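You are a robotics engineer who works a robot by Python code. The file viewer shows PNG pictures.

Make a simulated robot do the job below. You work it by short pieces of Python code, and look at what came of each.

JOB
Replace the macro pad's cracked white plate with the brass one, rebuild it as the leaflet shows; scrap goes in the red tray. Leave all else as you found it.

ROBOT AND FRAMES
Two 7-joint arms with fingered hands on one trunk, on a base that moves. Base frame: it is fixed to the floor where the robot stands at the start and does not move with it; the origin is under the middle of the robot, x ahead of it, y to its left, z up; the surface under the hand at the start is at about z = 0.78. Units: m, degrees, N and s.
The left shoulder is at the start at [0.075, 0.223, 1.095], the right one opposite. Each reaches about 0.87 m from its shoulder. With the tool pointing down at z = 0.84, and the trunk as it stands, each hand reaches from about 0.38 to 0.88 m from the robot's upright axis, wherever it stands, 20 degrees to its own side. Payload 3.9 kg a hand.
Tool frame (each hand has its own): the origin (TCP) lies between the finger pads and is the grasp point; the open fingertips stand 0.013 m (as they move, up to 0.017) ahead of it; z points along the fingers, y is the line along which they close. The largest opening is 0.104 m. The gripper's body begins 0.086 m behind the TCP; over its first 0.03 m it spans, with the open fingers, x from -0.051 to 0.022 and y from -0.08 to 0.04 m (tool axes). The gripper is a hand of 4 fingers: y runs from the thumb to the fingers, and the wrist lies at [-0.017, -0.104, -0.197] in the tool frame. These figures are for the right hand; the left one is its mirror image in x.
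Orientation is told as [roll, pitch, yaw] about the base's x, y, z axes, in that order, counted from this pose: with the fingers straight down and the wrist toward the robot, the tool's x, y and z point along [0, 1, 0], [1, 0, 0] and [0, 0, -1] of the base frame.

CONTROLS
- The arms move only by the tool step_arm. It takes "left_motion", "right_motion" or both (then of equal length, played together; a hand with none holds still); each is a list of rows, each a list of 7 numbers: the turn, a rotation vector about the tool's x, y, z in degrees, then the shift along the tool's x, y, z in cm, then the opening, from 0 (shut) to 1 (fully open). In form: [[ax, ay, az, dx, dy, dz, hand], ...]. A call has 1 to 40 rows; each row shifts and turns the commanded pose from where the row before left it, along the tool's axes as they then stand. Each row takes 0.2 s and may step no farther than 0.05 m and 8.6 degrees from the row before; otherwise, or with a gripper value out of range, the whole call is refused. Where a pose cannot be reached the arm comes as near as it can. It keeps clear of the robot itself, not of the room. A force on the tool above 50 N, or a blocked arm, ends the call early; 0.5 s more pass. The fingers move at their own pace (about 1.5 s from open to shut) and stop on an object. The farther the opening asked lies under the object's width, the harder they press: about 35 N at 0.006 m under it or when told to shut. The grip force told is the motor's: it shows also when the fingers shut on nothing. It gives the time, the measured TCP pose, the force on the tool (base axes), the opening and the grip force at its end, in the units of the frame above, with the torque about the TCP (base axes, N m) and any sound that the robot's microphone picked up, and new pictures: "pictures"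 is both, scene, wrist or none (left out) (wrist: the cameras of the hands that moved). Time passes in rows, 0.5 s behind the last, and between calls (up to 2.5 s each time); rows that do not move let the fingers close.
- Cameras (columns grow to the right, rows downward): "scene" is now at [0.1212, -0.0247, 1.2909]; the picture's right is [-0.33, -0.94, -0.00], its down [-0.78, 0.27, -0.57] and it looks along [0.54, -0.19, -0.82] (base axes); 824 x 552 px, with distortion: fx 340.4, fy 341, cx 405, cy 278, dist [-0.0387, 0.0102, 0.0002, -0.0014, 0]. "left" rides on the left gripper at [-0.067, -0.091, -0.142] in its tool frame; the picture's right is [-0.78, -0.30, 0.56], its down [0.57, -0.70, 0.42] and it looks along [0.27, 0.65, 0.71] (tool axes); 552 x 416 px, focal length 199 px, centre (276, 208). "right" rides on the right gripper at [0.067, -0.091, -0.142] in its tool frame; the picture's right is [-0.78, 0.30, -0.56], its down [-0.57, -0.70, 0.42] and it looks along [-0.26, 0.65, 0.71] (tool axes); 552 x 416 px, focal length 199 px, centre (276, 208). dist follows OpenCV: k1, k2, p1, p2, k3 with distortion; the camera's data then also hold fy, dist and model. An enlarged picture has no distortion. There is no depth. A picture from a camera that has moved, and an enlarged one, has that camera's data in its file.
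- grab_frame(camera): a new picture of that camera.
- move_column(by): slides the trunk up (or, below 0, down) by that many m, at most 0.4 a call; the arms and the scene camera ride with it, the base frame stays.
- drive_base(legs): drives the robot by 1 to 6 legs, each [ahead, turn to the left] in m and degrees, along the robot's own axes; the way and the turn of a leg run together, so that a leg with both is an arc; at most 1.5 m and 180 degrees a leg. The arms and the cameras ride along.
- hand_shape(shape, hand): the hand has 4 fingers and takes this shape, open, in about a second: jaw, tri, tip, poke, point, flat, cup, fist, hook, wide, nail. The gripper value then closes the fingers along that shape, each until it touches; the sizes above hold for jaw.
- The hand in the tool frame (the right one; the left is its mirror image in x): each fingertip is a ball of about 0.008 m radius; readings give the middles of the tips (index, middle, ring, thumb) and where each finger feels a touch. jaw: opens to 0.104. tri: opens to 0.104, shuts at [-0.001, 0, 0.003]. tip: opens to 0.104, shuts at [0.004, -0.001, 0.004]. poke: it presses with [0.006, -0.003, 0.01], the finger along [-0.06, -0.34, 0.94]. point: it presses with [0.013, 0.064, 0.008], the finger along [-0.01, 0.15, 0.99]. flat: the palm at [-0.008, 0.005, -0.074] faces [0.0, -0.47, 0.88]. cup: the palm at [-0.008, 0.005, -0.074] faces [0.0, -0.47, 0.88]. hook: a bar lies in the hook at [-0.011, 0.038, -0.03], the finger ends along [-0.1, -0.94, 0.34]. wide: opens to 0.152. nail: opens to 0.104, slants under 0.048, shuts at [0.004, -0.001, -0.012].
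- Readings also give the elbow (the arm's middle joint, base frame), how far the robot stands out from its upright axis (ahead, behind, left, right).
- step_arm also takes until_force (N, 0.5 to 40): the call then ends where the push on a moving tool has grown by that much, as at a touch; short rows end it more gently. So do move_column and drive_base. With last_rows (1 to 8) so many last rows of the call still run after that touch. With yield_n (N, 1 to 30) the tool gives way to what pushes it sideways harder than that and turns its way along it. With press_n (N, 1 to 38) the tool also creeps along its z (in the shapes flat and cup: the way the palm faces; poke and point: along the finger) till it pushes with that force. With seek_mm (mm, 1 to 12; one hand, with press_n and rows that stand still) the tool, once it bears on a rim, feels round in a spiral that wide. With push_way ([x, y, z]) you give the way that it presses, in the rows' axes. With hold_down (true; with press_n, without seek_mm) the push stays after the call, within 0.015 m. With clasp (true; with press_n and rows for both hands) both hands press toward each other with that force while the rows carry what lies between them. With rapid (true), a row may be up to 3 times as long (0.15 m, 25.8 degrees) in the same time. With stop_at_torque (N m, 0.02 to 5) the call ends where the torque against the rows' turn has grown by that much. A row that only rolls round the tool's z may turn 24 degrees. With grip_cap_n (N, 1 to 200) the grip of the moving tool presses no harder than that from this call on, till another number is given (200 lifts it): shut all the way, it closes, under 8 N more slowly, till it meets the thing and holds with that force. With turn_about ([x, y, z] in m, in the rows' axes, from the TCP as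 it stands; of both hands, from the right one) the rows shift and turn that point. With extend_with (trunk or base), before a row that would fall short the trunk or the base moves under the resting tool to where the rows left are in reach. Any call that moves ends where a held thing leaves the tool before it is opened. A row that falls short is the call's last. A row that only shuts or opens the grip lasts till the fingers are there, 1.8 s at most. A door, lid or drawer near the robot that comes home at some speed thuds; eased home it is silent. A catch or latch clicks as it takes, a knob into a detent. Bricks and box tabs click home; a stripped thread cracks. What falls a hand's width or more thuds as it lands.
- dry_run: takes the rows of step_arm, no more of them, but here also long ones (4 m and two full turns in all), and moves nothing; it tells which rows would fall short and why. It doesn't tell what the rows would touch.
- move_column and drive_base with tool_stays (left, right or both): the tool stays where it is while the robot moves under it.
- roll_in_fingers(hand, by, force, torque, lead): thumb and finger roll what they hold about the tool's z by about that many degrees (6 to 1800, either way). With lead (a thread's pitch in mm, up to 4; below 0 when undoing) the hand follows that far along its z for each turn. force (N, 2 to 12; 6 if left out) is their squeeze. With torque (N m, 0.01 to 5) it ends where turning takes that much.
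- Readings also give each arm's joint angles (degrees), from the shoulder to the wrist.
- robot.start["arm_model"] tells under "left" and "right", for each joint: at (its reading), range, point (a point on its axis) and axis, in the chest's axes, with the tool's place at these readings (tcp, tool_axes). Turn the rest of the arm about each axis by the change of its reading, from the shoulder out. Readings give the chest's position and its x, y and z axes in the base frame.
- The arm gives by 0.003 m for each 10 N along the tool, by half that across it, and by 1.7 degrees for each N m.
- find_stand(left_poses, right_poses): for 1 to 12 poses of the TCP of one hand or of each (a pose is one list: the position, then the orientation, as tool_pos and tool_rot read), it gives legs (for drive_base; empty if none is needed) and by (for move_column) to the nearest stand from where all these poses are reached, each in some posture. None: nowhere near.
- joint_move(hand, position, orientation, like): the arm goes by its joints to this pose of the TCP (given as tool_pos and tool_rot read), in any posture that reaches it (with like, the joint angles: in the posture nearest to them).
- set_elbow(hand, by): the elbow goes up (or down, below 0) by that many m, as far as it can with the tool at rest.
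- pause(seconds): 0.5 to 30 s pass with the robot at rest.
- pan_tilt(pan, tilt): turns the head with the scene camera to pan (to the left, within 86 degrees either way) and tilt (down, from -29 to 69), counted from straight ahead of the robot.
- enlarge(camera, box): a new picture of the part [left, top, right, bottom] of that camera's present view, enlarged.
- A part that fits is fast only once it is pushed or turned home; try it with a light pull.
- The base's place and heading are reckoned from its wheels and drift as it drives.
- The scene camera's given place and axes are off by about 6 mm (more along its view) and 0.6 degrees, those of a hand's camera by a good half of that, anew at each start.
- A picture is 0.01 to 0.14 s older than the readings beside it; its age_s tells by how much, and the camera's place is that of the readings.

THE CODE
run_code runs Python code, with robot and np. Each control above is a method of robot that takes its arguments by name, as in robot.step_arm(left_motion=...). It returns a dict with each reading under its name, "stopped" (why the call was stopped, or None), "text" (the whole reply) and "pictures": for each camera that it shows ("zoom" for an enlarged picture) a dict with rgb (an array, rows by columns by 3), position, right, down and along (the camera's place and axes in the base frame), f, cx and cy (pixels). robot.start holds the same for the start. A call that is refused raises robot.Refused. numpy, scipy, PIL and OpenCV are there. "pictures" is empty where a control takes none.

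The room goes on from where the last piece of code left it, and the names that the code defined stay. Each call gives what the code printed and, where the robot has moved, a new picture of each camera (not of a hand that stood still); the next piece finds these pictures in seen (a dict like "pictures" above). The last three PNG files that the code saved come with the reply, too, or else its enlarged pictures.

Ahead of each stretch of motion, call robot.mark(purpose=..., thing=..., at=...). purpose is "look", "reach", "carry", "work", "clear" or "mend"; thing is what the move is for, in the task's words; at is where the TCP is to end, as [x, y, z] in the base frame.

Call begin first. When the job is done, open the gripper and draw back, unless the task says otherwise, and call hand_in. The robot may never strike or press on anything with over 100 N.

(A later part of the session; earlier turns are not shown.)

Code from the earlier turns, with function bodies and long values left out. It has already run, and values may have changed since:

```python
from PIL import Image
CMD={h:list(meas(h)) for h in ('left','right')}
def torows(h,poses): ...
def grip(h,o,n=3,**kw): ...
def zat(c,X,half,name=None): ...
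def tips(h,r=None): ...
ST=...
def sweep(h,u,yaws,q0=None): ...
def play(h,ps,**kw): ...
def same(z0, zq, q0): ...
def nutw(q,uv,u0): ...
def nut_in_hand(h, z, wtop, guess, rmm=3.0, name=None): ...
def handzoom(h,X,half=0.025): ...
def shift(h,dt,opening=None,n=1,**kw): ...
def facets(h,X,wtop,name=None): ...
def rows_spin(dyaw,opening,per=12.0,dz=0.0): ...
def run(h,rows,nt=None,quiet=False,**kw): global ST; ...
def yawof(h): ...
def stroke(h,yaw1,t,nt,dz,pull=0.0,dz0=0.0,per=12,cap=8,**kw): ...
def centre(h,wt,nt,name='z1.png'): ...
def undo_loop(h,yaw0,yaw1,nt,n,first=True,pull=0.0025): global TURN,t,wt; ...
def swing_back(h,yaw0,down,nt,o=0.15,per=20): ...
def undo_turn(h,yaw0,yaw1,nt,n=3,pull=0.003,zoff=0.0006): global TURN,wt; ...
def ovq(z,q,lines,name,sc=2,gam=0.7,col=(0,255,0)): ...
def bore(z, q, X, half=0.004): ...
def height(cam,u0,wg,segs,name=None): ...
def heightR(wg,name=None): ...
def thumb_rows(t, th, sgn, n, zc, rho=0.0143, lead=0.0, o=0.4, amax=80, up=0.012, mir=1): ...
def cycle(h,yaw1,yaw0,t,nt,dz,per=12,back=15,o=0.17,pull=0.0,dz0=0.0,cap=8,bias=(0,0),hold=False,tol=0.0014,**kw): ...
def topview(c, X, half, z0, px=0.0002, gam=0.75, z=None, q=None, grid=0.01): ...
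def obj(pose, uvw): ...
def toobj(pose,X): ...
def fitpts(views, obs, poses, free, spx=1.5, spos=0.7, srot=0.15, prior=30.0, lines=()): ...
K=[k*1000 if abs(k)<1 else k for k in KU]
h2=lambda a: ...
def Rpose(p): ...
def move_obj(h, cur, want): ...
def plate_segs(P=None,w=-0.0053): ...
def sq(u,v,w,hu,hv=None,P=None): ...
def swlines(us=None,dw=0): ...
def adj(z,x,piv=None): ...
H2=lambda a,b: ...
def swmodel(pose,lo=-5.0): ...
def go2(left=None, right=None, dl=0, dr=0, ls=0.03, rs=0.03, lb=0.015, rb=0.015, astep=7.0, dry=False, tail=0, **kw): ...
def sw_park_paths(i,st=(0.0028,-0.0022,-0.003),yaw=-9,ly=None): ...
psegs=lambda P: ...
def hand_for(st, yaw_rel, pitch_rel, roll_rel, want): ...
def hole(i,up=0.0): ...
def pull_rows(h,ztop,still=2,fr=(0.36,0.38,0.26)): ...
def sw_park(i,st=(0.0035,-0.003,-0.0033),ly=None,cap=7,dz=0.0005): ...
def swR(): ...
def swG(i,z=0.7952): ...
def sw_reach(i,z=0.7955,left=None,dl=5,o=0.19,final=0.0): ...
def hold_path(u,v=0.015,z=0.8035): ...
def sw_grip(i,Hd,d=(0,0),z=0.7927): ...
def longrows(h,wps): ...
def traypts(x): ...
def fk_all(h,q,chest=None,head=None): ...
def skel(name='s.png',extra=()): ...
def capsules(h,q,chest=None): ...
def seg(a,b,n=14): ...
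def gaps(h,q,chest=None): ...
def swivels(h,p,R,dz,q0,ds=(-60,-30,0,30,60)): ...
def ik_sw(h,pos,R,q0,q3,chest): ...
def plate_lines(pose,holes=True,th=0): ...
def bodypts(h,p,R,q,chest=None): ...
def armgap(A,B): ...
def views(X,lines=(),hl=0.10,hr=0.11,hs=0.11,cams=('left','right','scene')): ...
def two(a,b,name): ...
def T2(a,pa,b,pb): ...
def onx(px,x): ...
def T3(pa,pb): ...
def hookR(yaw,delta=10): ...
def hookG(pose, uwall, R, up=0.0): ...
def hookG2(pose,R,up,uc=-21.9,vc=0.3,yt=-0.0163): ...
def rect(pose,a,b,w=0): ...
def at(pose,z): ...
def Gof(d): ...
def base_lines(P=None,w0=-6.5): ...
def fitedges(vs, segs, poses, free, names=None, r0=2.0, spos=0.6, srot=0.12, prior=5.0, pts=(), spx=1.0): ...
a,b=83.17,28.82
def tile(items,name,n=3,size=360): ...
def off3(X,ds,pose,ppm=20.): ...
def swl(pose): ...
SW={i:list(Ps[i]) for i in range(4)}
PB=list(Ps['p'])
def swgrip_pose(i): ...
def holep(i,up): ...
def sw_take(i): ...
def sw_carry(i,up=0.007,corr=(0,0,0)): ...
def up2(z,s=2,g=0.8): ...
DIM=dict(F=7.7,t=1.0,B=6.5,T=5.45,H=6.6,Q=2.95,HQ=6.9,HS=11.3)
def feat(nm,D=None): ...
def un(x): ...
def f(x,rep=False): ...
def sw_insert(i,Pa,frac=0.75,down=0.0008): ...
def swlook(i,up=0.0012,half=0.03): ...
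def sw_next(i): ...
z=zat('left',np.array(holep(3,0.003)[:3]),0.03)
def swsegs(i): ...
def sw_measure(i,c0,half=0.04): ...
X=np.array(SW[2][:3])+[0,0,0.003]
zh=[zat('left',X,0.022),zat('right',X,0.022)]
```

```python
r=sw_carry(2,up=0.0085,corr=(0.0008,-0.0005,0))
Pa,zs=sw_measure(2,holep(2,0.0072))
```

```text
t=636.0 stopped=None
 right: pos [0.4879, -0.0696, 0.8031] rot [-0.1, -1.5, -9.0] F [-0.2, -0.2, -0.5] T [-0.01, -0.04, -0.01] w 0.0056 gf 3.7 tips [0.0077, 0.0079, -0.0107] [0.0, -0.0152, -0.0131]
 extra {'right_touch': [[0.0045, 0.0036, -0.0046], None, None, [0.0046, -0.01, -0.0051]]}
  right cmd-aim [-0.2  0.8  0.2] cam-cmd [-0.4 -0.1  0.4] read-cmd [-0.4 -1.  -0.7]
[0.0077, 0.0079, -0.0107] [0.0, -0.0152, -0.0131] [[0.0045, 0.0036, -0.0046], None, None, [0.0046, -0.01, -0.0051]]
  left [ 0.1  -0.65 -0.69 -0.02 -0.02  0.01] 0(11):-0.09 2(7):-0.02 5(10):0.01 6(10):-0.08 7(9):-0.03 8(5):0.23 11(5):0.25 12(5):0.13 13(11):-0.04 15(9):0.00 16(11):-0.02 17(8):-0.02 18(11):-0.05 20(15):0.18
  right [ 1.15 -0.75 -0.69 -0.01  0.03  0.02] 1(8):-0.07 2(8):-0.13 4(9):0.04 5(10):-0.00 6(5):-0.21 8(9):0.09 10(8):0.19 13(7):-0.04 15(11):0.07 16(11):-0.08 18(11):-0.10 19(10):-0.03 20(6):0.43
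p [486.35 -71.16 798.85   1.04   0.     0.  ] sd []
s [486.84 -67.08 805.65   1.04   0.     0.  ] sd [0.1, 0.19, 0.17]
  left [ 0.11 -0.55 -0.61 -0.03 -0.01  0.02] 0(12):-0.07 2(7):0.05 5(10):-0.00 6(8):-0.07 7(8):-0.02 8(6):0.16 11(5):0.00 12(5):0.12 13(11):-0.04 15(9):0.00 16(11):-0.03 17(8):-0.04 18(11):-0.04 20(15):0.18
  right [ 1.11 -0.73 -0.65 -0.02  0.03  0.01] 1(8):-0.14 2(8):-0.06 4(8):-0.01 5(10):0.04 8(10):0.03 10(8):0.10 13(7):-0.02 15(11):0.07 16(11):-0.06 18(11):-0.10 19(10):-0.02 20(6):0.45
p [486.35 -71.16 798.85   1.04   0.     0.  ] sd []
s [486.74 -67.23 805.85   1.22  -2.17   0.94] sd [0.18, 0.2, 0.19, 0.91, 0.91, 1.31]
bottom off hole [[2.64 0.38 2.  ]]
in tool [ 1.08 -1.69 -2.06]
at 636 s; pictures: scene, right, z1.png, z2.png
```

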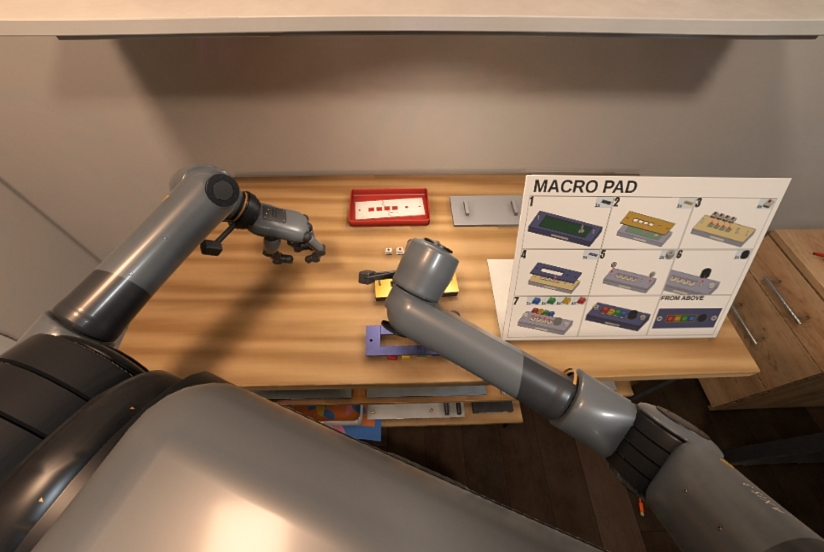

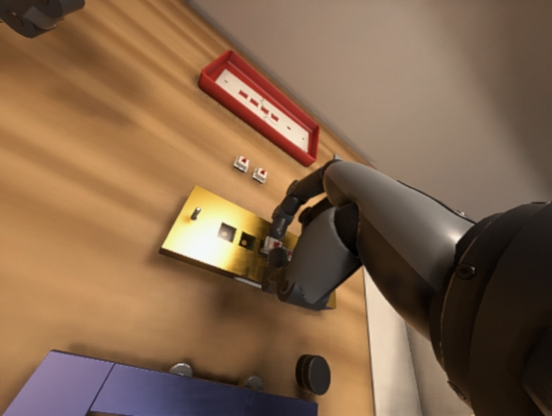

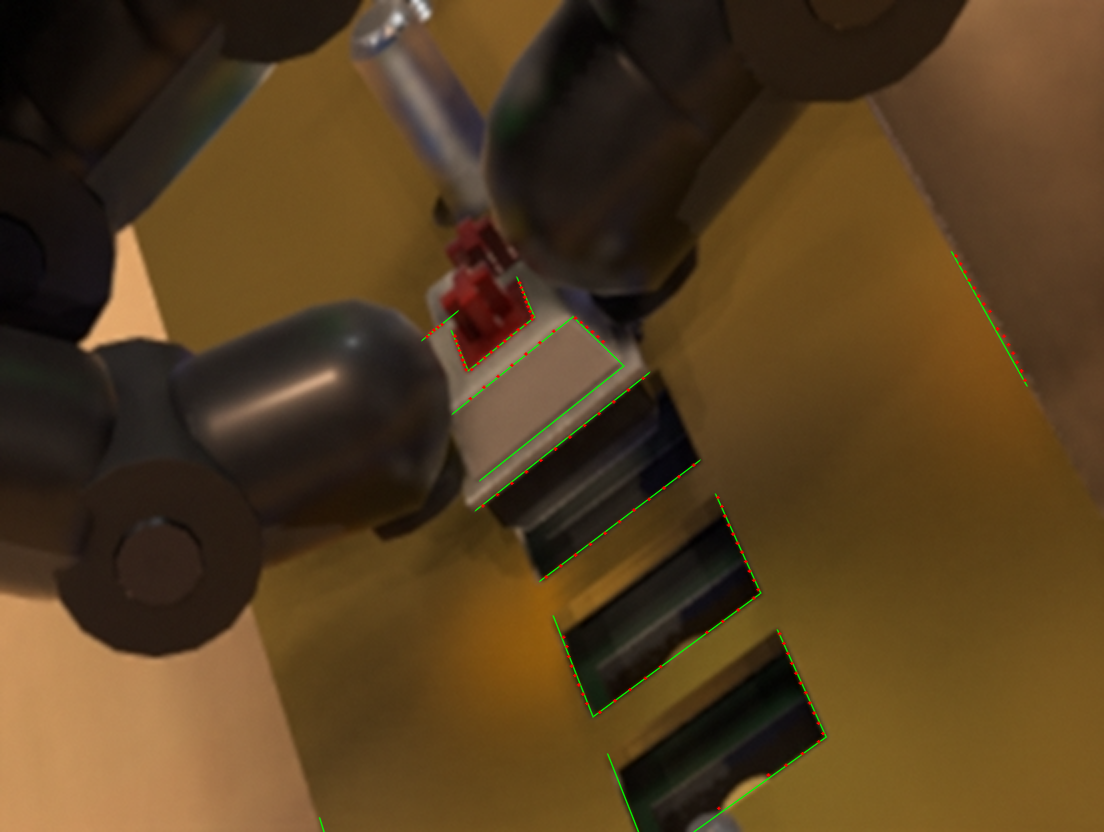

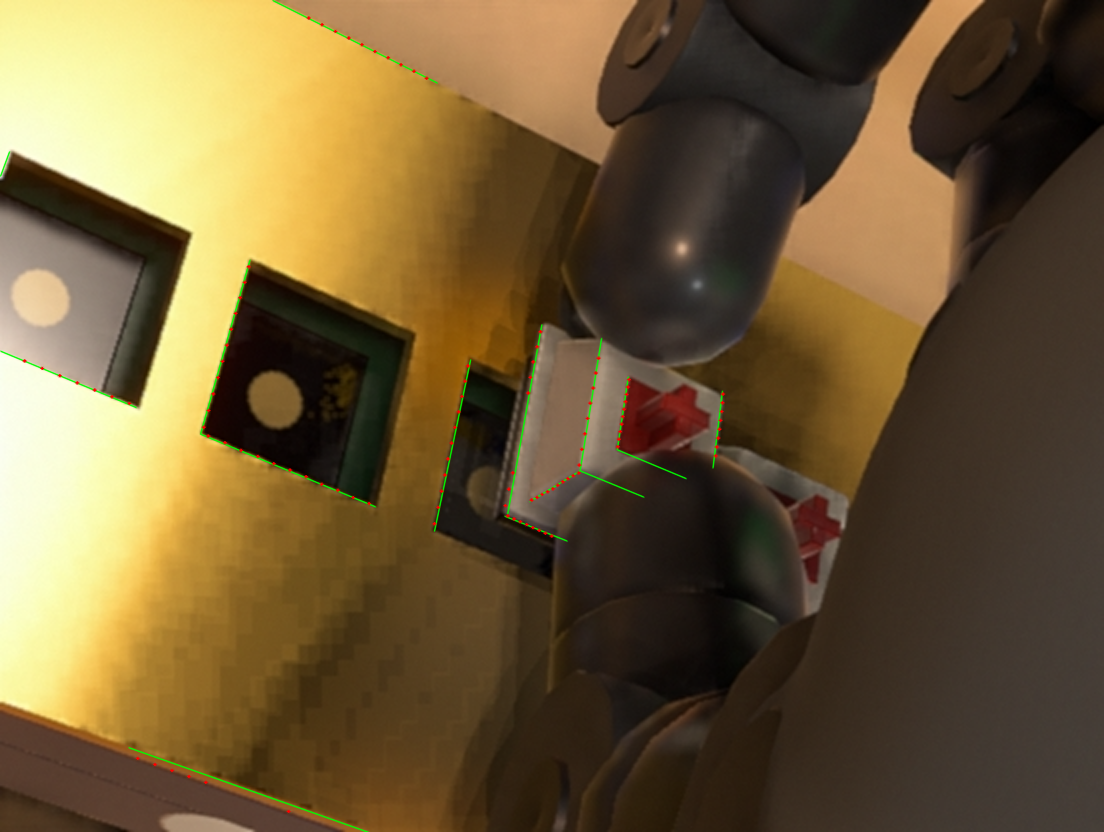

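```python
r=sw_insert(2,Pa,down=0.0006)
zs=swlook(2)
```

```text
t=638.6 stopped=stopped in row 8 (right hand): the force on the tool changed by as much as was asked; the commanded pose now lies on the row's line, as far along as the tool got
 right: pos [0.4871, -0.0665, 0.7984] rot [1.7, -1.7, -9.1] F [0.0, -0.3, 0.8] T [0.03, -0.02, 0.03] w 0.0064 gf 4.0 tips [0.0076, 0.008, -0.0123] [0.0, -0.0152, -0.0131]
 extra {'right_touch': [[0.0033, 0.0036, -0.0051], None, None, [0.0006, -0.0095, -0.0061]], 'stopped in row 8 (right hand)': "the force on the tool changed by as much as was asked; the commanded pose now lies on the row's line, as far along as the tool got"}
flange over plate 1.1 [[0.0033, 0.0036, -0.0051], None, None, [0.0006, -0.0095, -0.0061]]
at 639 s; pictures: scene, right, z1.png, z2.png
```

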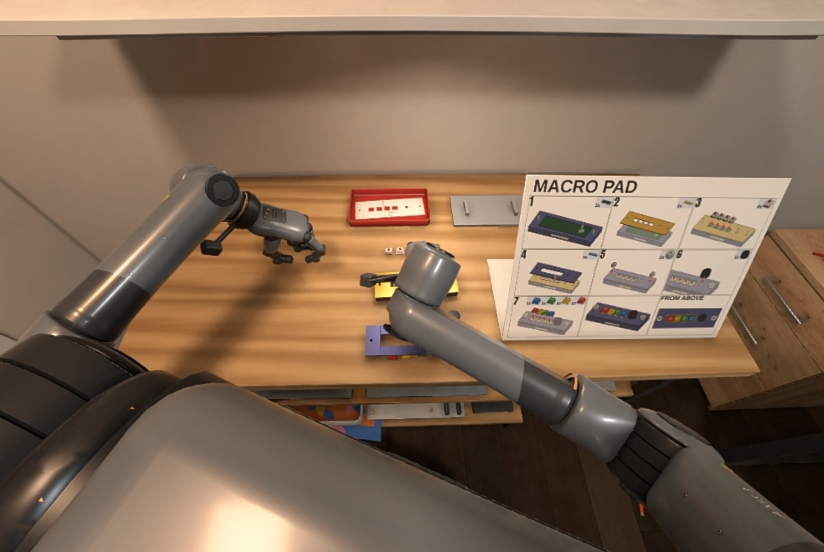

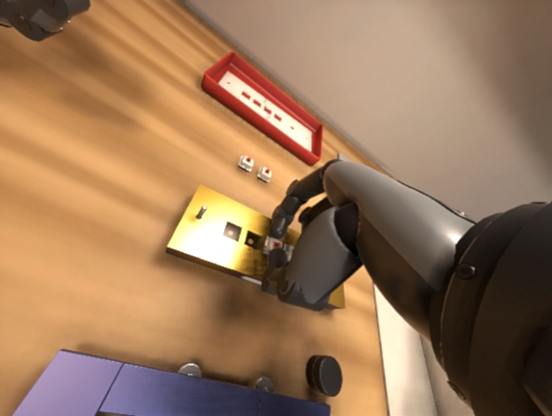

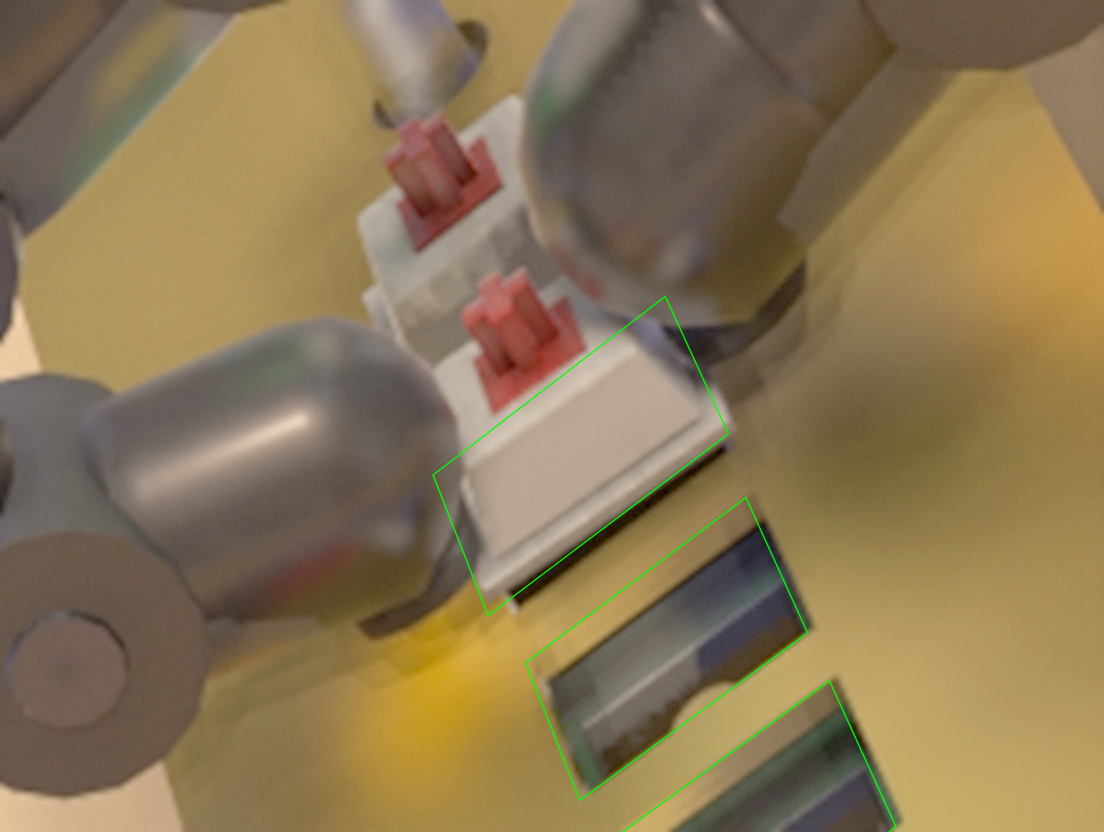

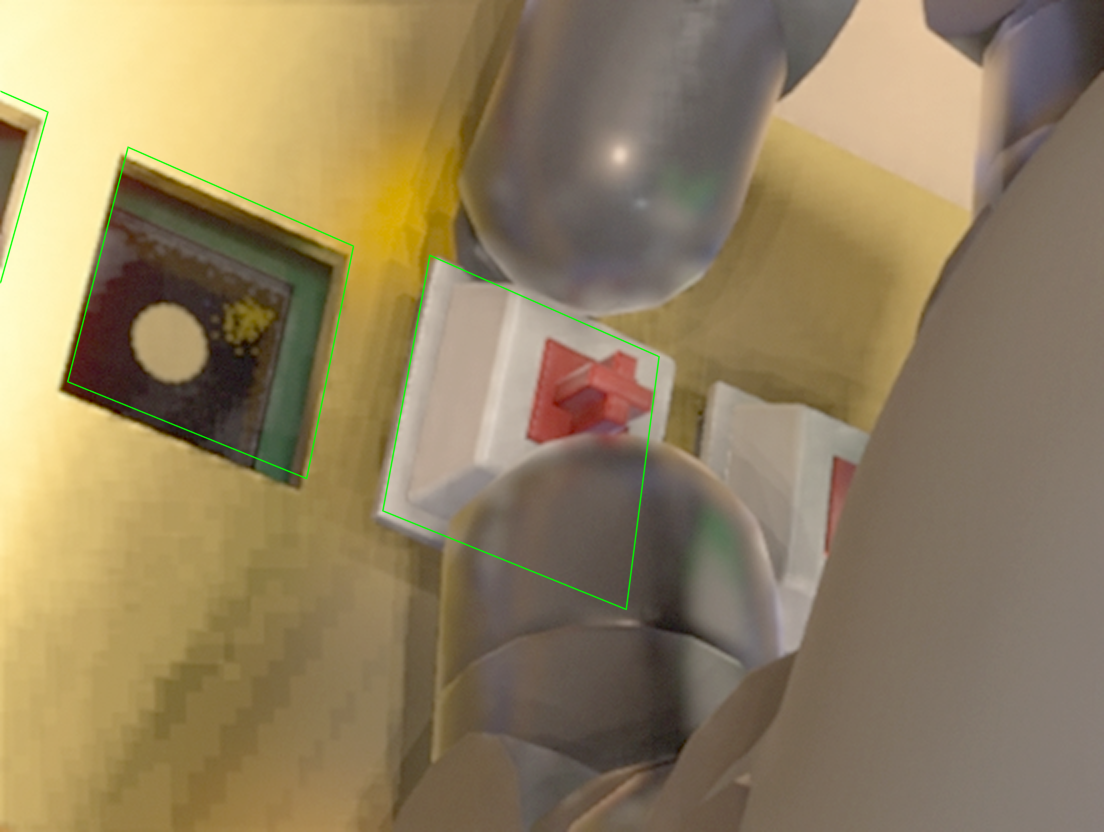

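```python
def sw_take(i):
    r=grip('right',0.0,3,grip_cap_n=4);print(r['right_fingertips'][0],r['right_fingertips'][3],r.get('right_touch'))
    t=r.get('right_touch');return bool(t and t[0] is not None and t[3] is not None and r['right_gripper_width']>0.004)
STT=np.array([0.0040,-0.0020,-0.0040])
def sw_cycle(i):
    r=sw_next(i)
    if r['stopped'] or r.get('right_touch'): return None
    if not sw_take(i): return None
    t=np.array(ST['right_fingertips']);onfl=t[0][1]-t[3][1]>0.0248
    r=sw_carry(i,up=0.0075 if onfl else 0.0085,corr=(0.0005,0.0003,0))
    return sw_measure(i,holep(i,0.0072))
out=sw_cycle(1)
```

```text
t=640.3 stop=None F=[0.3, 0.2, 0.3] T=[-0.02, 0.03, 0.01] w=0.0204 gf=0.1 yaw=-9.1 
[0.0094, 0.0176, -0.0122] [0.0, -0.0181, -0.0131] None
t=642.6 stopped=None
 right: pos [0.5819, -0.0513, 0.7806] rot [-0.1, -1.5, -10.9] F [0.1, -0.3, -0.1] T [0.0, 0.02, 0.01] w 0.0204 gf 0.1 tips [0.0094, 0.0176, -0.0122] [0.0, -0.0181, -0.0131]
  right cmd-aim [ 0.1 -0.1  0.2] cam-cmd [-0.5 -2.7 -0.5] read-cmd [ 0.7 -2.4 -0.6]
[array([[-0.3, 20.4,  8.5]]), array([[  2.7, -16.4,   8.5]])] None
t=644.1 stopped=None
 right: pos [0.5817, -0.0509, 0.7806] rot [-0.1, -1.5, -10.9] F [0.3, -1.1, -0.4] T [-0.04, 0.0, -0.01] w 0.0075 gf 4.1 tips [0.0078, 0.0094, -0.0112] [-0.0006, -0.0167, -0.0125]
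 extra {'left_mean force': [0.01, -0.19, -0.08], 'right_mean force': [0.11, -0.1, 0.11], 'right_touch': [[0.0029, 0.0052, -0.0055], None, None, [0.0024, -0.0101, -0.0056]]}
[0.0078, 0.0094, -0.0112] [-0.0006, -0.0167, -0.0125] [[0.0029, 0.0052, -0.0055], None, None, [0.0024, -0.0101, -0.0056]]
t=646.4 stopped=None
 right: pos [0.4886, -0.0509, 0.8023] rot [0.0, -1.7, -9.1] F [0.2, 0.8, 0.5] T [0.0, 0.0, -0.01] w 0.0074 gf 4.2 tips [0.0078, 0.0094, -0.0112] [-0.0006, -0.0167, -0.0125]
 extra {'right_touch': [[0.0031, 0.0056, -0.0049], None, None, [0.0021, -0.0113, -0.0053]]}
  right cmd-aim [ 0.6 -0.1  0.3] cam-cmd [-0.7  0.5  1.3] read-cmd [ 0.  -1.  -0.5]
[0.0078, 0.0094, -0.0112] [-0.0006, -0.0167, -0.0125] [[0.0031, 0.0056, -0.0049], None, None, [0.0021, -0.0113, -0.0053]]
  left [ 0.64 -1.1  -0.73 -0.   -0.01 -0.03] 0(12):-0.09 2(9):-0.02 5(10):0.04 6(10):-0.08 7(10):-0.10 8(7):0.09 11(4):0.55 12(6):0.02 13(11):-0.01 14(11):-0.02 15(11):-0.06 17(16):0.16
  right [ 1.03 -0.23 -0.18 -0.02  0.06  0.03] 1(12):-0.10 2(9):-0.17 3(10):0.01 4(8):-0.03 5(10):-0.03 6(10):0.05 8(9):0.10 10(9):0.31 12(11):0.06 13(11):-0.00 15(11):-0.05 16(11):-0.09 17(11):-0.01
p [486.35 -71.16 798.85   1.04   0.     0.  ] sd []
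s [487.31 -44.57 806.58   1.04   0.     0.  ] sd [0.1, 0.17, 0.17]
  left [ 0.64 -1.06 -0.69 -0.01 -0.02 -0.03] 0(12):-0.08 2(10):0.03 5(9):0.01 6(9):-0.09 7(8):-0.09 8(8):0.09 11(4):0.10 12(6):0.02 13(11):-0.01 14(11):-0.03 15(11):-0.05 17(16):0.16
  right [ 1.03 -0.24 -0.2  -0.03  0.05  0.03] 1(12):-0.18 2(10):-0.09 3(10):-0.02 4(7):-0.03 5(9):0.02 6(9):0.11 8(9):0.08 10(10):0.14 12(11):0.06 13(11):0.00 15(11):-0.06 16(11):-0.08 17(11):-0.00
p [486.35 -71.16 798.85   1.04   0.     0.  ] sd []
s [487.41 -44.69 806.83   1.29  -2.47  -1.39] sd [0.17, 0.19, 0.19, 0.88, 1.0, 1.15]
bottom off hole [[-0.8   1.67  2.98]]
in tool [ 4.95 -1.84 -4.03]
at 646 s; pictures: scene, right, z1.png, z2.png
```

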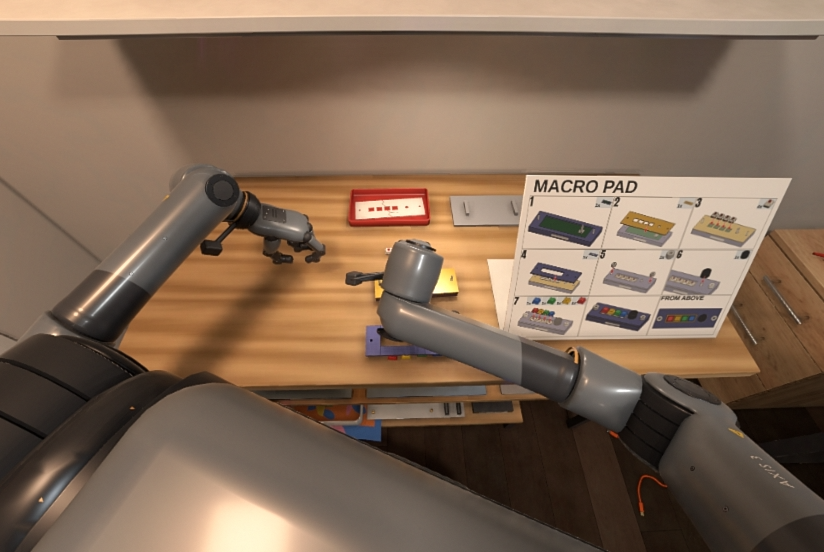

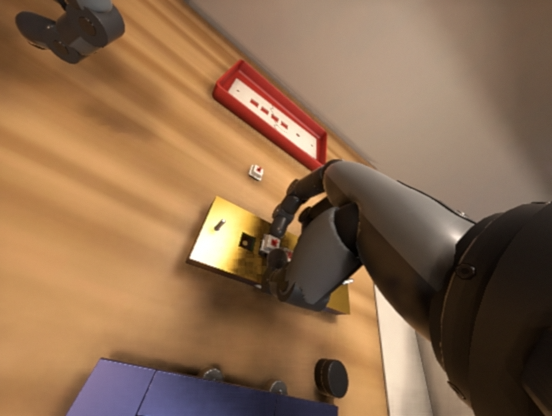

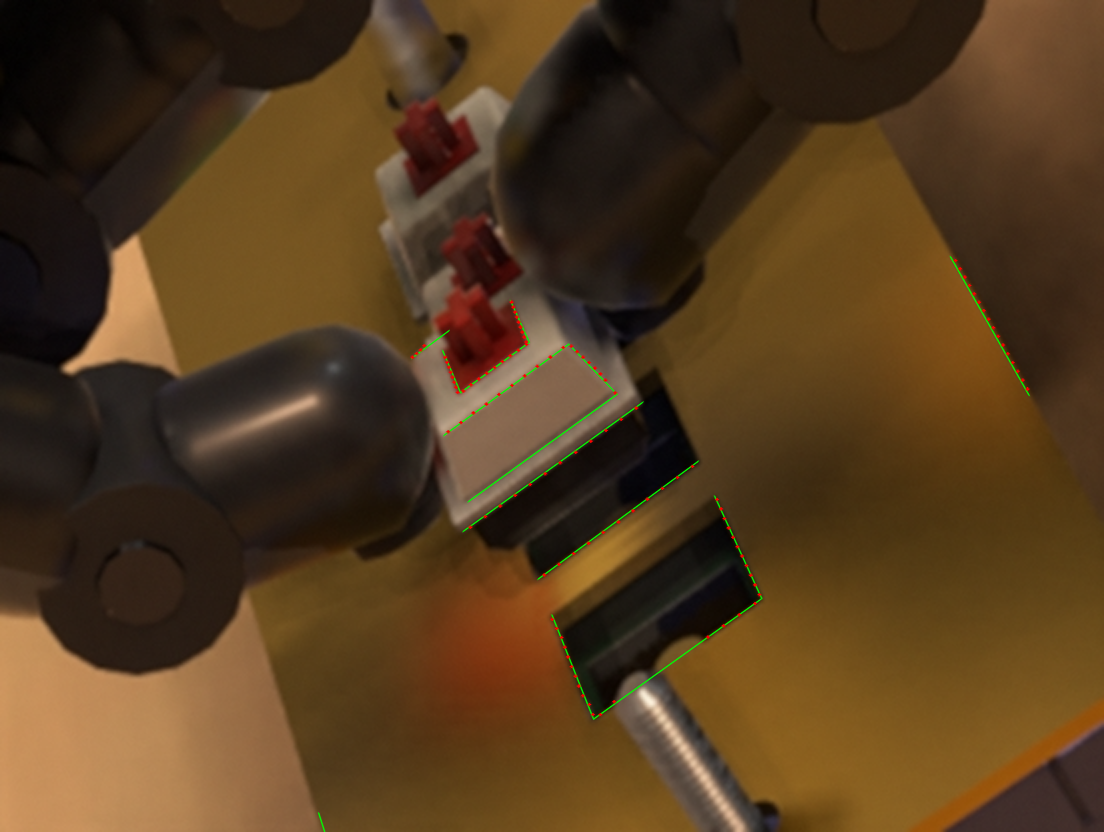

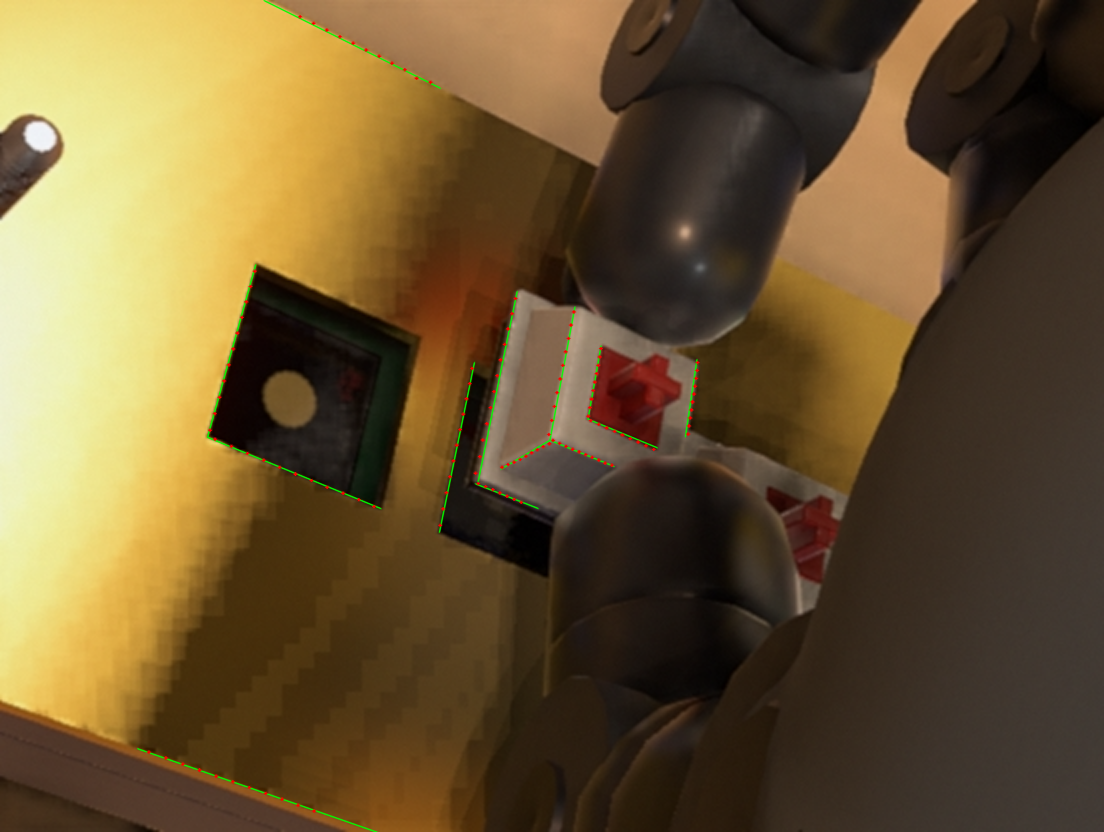

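```python
r=sw_insert(1,out[0],down=0.0009)
zs=swlook(1)
```

```text
t=648.6 stopped=stopped in row 8 (right hand): the force on the tool changed by as much as was asked; the commanded pose now lies on the row's line, as far along as the tool got
 right: pos [0.4872, -0.0509, 0.7962] rot [1.4, 0.0, -9.1] F [-0.2, -0.9, 0.6] T [-0.01, 0.0, 0.01] w 0.0078 gf 4.4 tips [0.0086, 0.0089, -0.0124] [-0.0006, -0.0167, -0.0125]
 extra {'right_touch': [[0.004, 0.0036, -0.0049], None, None, [0.0024, -0.0104, -0.0047]], 'stopped in row 8 (right hand)': "the force on the tool changed by as much as was asked; the commanded pose now lies on the row's line, as far along as the tool got"}
flange over plate 2.43 [[0.004, 0.0036, -0.0049], None, None, [0.0024, -0.0104, -0.0047]]
at 649 s; pictures: scene, right, z1.png, z2.png
```

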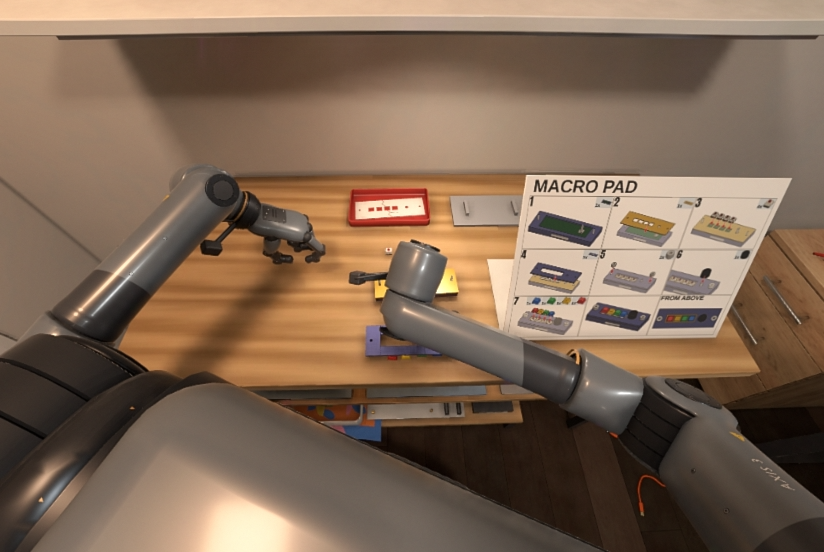

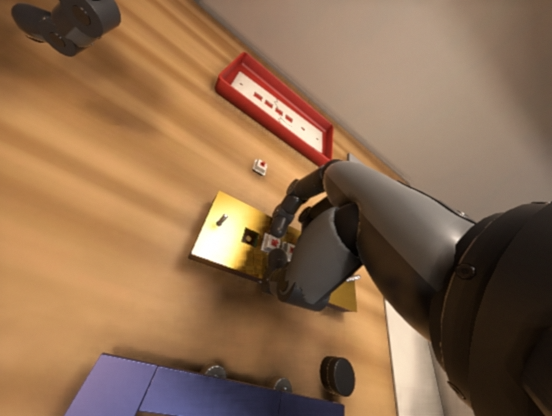

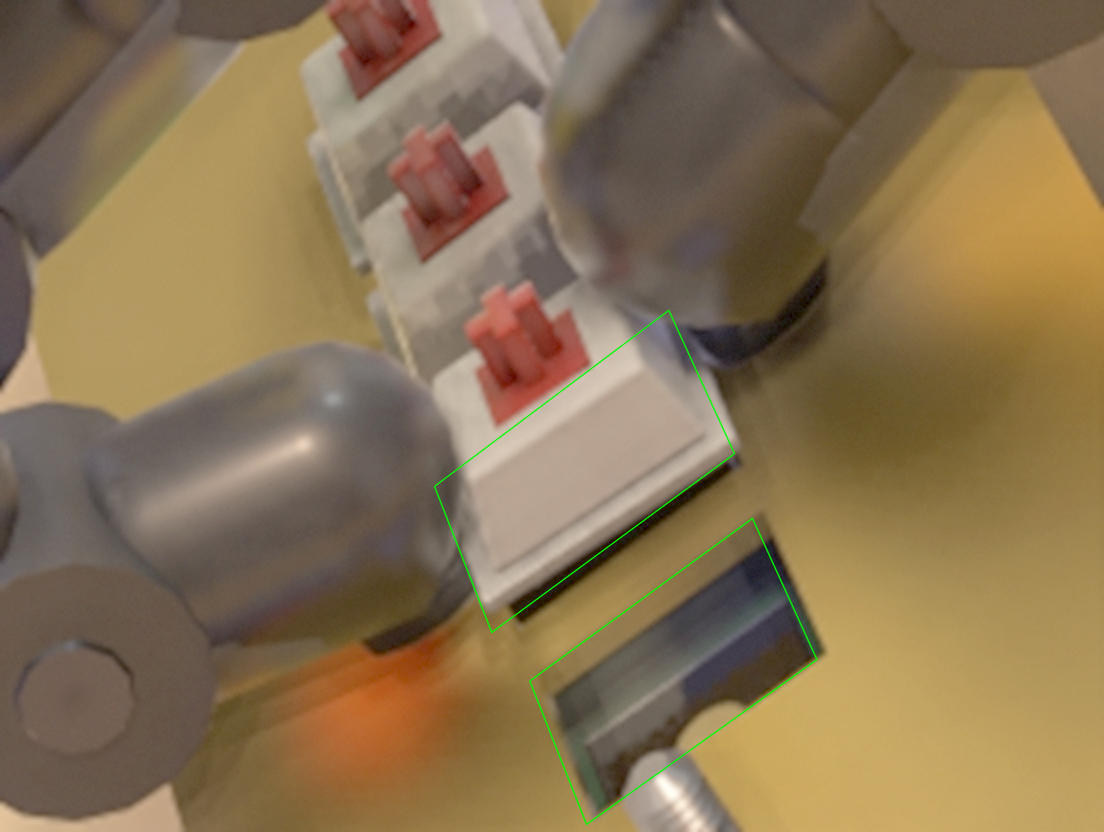

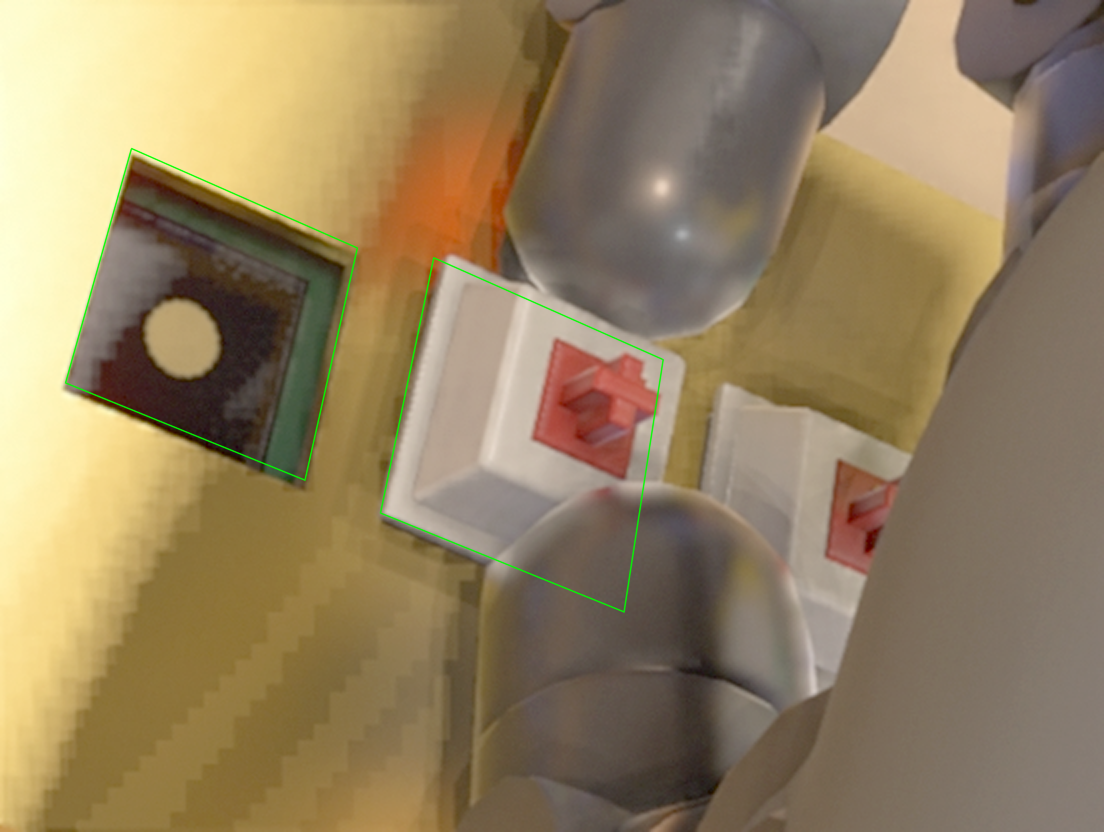

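```python
out=sw_cycle(0)
```

```text
t=650.3 stop=None F=[0.3, -0.2, -0.5] T=[0.0, -0.02, 0.01] w=0.0198 gf=0.1 yaw=-9.1 
[0.0096, 0.0175, -0.0125] [-0.0009, -0.019, -0.0129] None
t=652.4 stopped=None
 right: pos [0.5798, -0.0239, 0.7815] rot [0.1, -1.4, -10.6] F [-0.3, -0.5, 0.3] T [-0.03, 0.0, -0.02] w 0.0198 gf 0.1 tips [0.0096, 0.0175, -0.0125] [-0.0009, -0.019, -0.0129]
  right cmd-aim [-0.1  0.1  0.1] cam-cmd [ 0.3 -0.5  0.5] read-cmd [-1.3 -0.4  0.3]
[array([[-2. , 19.4,  9.4]]), array([[  2. , -18.4,   8.8]])] None
t=653.9 stopped=None
 right: pos [0.5798, -0.0236, 0.782] rot [0.1, -1.7, -10.5] F [-0.3, -0.8, 0.2] T [0.01, -0.01, -0.01] w 0.0076 gf 3.9 tips [0.007, 0.0098, -0.0119] [0.0009, -0.0147, -0.0129]
 extra {'left_mean force': [0.08, 0.14, 0.11], 'right_mean force': [0.14, -0.24, 0.37], 'right_touch': [[0.0025, 0.0037, -0.0053], None, None, [0.0036, -0.0099, -0.0047]]}
[0.007, 0.0098, -0.0119] [0.0009, -0.0147, -0.0129] [[0.0025, 0.0037, -0.0053], None, None, [0.0036, -0.0099, -0.0047]]
t=656.3 stopped=None
 right: pos [0.488, -0.0306, 0.8039] rot [-0.1, -1.7, -9.0] F [-0.6, -0.3, -1.2] T [0.04, 0.0, 0.02] w 0.0074 gf 3.5 tips [0.007, 0.0098, -0.0119] [0.0009, -0.0151, -0.013]
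 extra {'right_touch': [[0.0027, 0.004, -0.0052], None, None, [0.0034, -0.0101, -0.004]]}
  right cmd-aim [-0.6 -0.1  0.2] cam-cmd [ 0.8 -0.9 -1.1] read-cmd [1.2 0.  0.2]
[0.007, 0.0098, -0.0119] [0.0009, -0.0151, -0.013] [[0.0027, 0.004, -0.0052], None, None, [0.0034, -0.0101, -0.004]]
  left [ 0.7  -0.77 -0.44 -0.01 -0.02 -0.04] 0(12):-0.05 2(8):-0.01 5(10):0.07 6(10):-0.07 7(10):-0.12 8(7):0.19 11(4):-0.59 12(6):-0.06 14(16):0.09
  right [ 1.11 -1.37 -0.79 -0.01  0.05  0.01] 1(10):-0.15 2(9):-0.15 3(8):-0.03 4(6):-0.04 5(10):-0.03 6(9):0.02 8(9):0.16 10(9):0.28 12(11):-0.01 13(9):-0.11 14(11):0.01
p [486.35 -71.16 798.85   1.04   0.     0.  ] sd []
s [486.86 -28.24 805.67   1.04   0.     0.  ] sd [0.14, 0.22, 0.25]
  left [ 0.72 -0.71 -0.39 -0.   -0.02 -0.03] 0(12):-0.07 2(10):0.02 5(9):0.03 6(10):-0.07 7(8):-0.09 8(7):0.15 12(6):-0.05 14(16):0.07
  right [ 1.11 -1.36 -0.78 -0.02  0.05  0.02] 1(12):-0.21 2(10):-0.08 3(8):-0.07 4(7):-0.03 5(9):0.01 6(9):0.11 8(9):0.09 10(10):0.14 12(11):-0.01 13(9):-0.10 14(11):0.02
p [486.35 -71.16 798.85   1.04   0.     0.  ] sd []
s [487.05 -28.32 805.93   2.14  -2.03  -1.69] sd [0.21, 0.24, 0.26, 0.93, 1.25, 1.24]
bottom off hole [[1.82 1.63 2.08]]
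in tool [ 2.32 -0.06 -2.24]
at 656 s; pictures: scene, right, z1.png, z2.png
```

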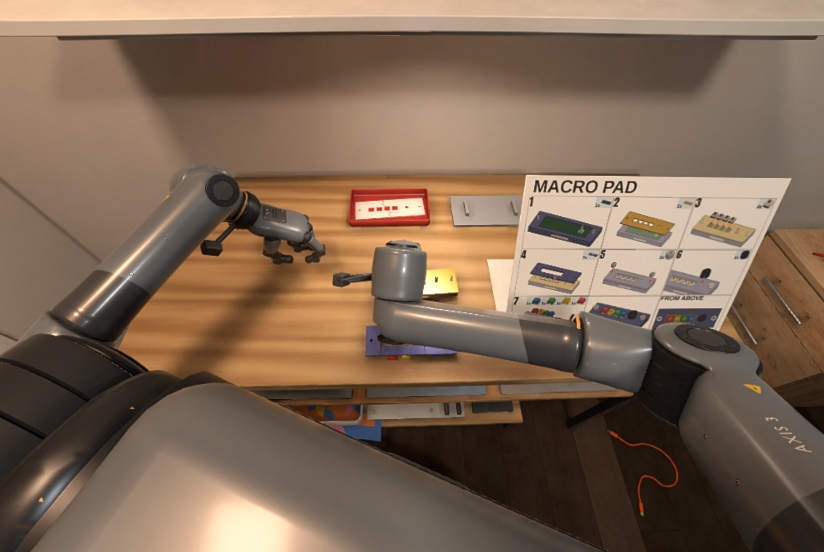

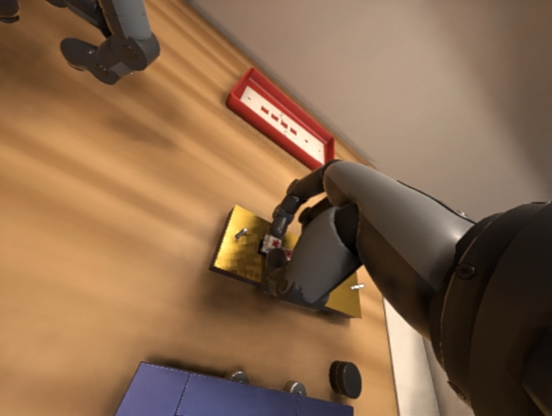

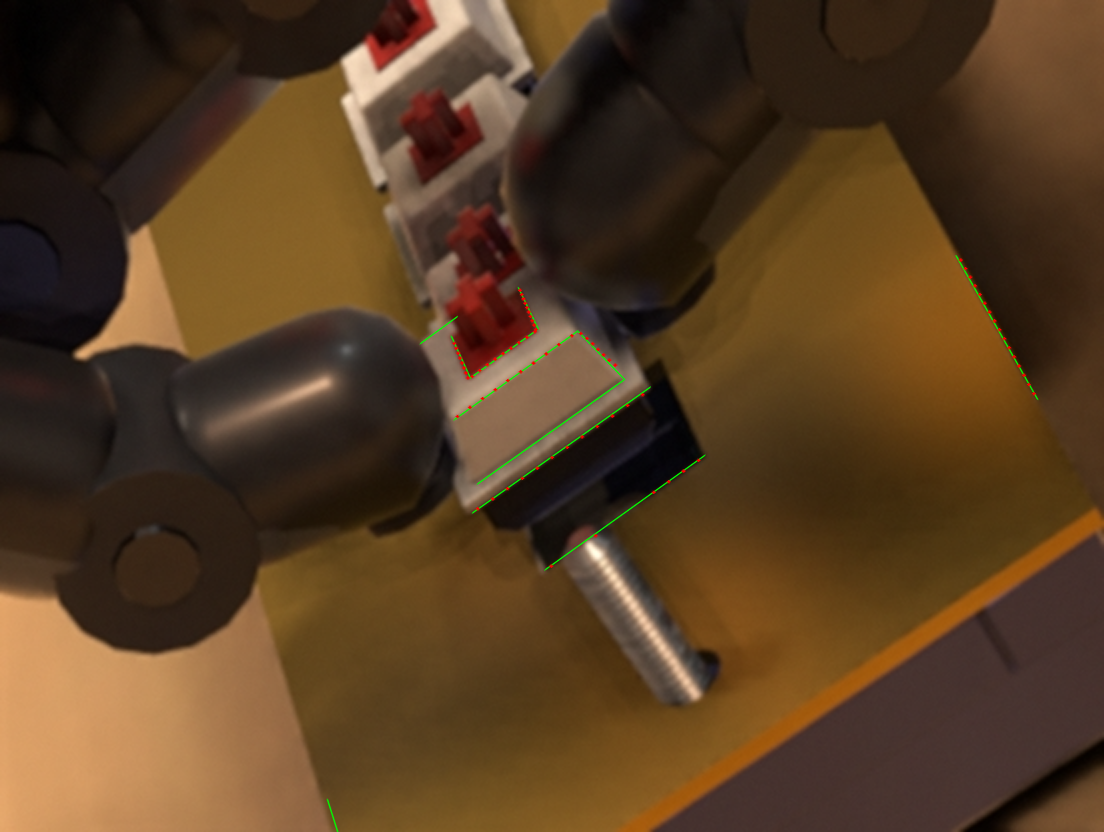

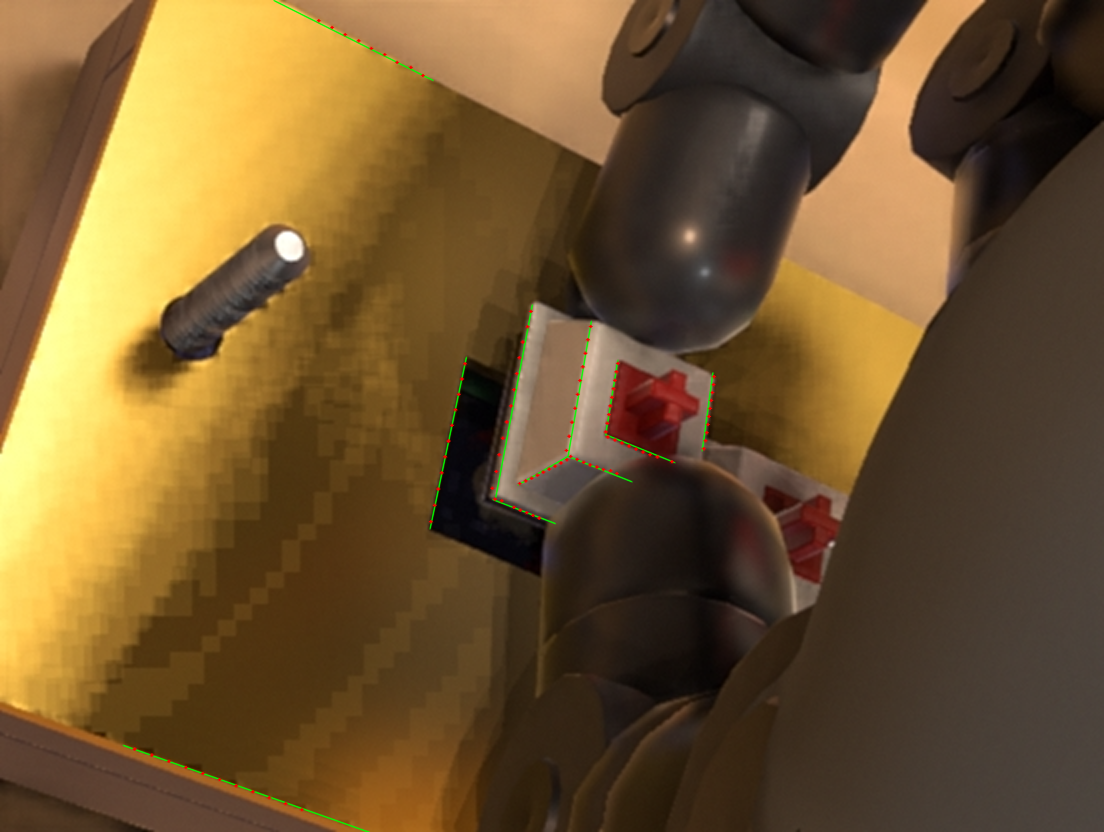

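```python
q=np.array(ST['right_joint angles']);ch=np.array(ST['chest position']);g=gaps('right',q,ch);print(q,ST['right_elbow'],g)
if min(g.values())>0.02:
    r=sw_insert(0,out[0],down=0.0009)
    zs=swlook(0)
```

```text
[ 59.6  11.1 -87.3  93.8  18.6 -76.4  88.3] [0.1966, -0.3245, 1.031] {'upper': 0.194, 'elbow': 0.141, 'fore': 0.136, 'wrist': 0.177, 'flange': 0.152}
t=658.1 stopped=None
 right: pos [0.4866, -0.0296, 0.7976] rot [1.2, 0.0, -9.9] F [0.8, -1.4, 0.1] T [0.0, 0.02, 0.0] w 0.0074 gf 4.2 tips [0.007, 0.0098, -0.0119] [0.0009, -0.0151, -0.013]
 extra {'right_touch': [[0.0029, 0.0041, -0.0047], None, None, [0.0027, -0.0097, -0.0036]]}
flange over plate 1.02 [[0.0029, 0.0041, -0.0047], None, None, [0.0027, -0.0097, -0.0036]]
at 658 s; pictures: scene, right, z1.png, z2.png
```

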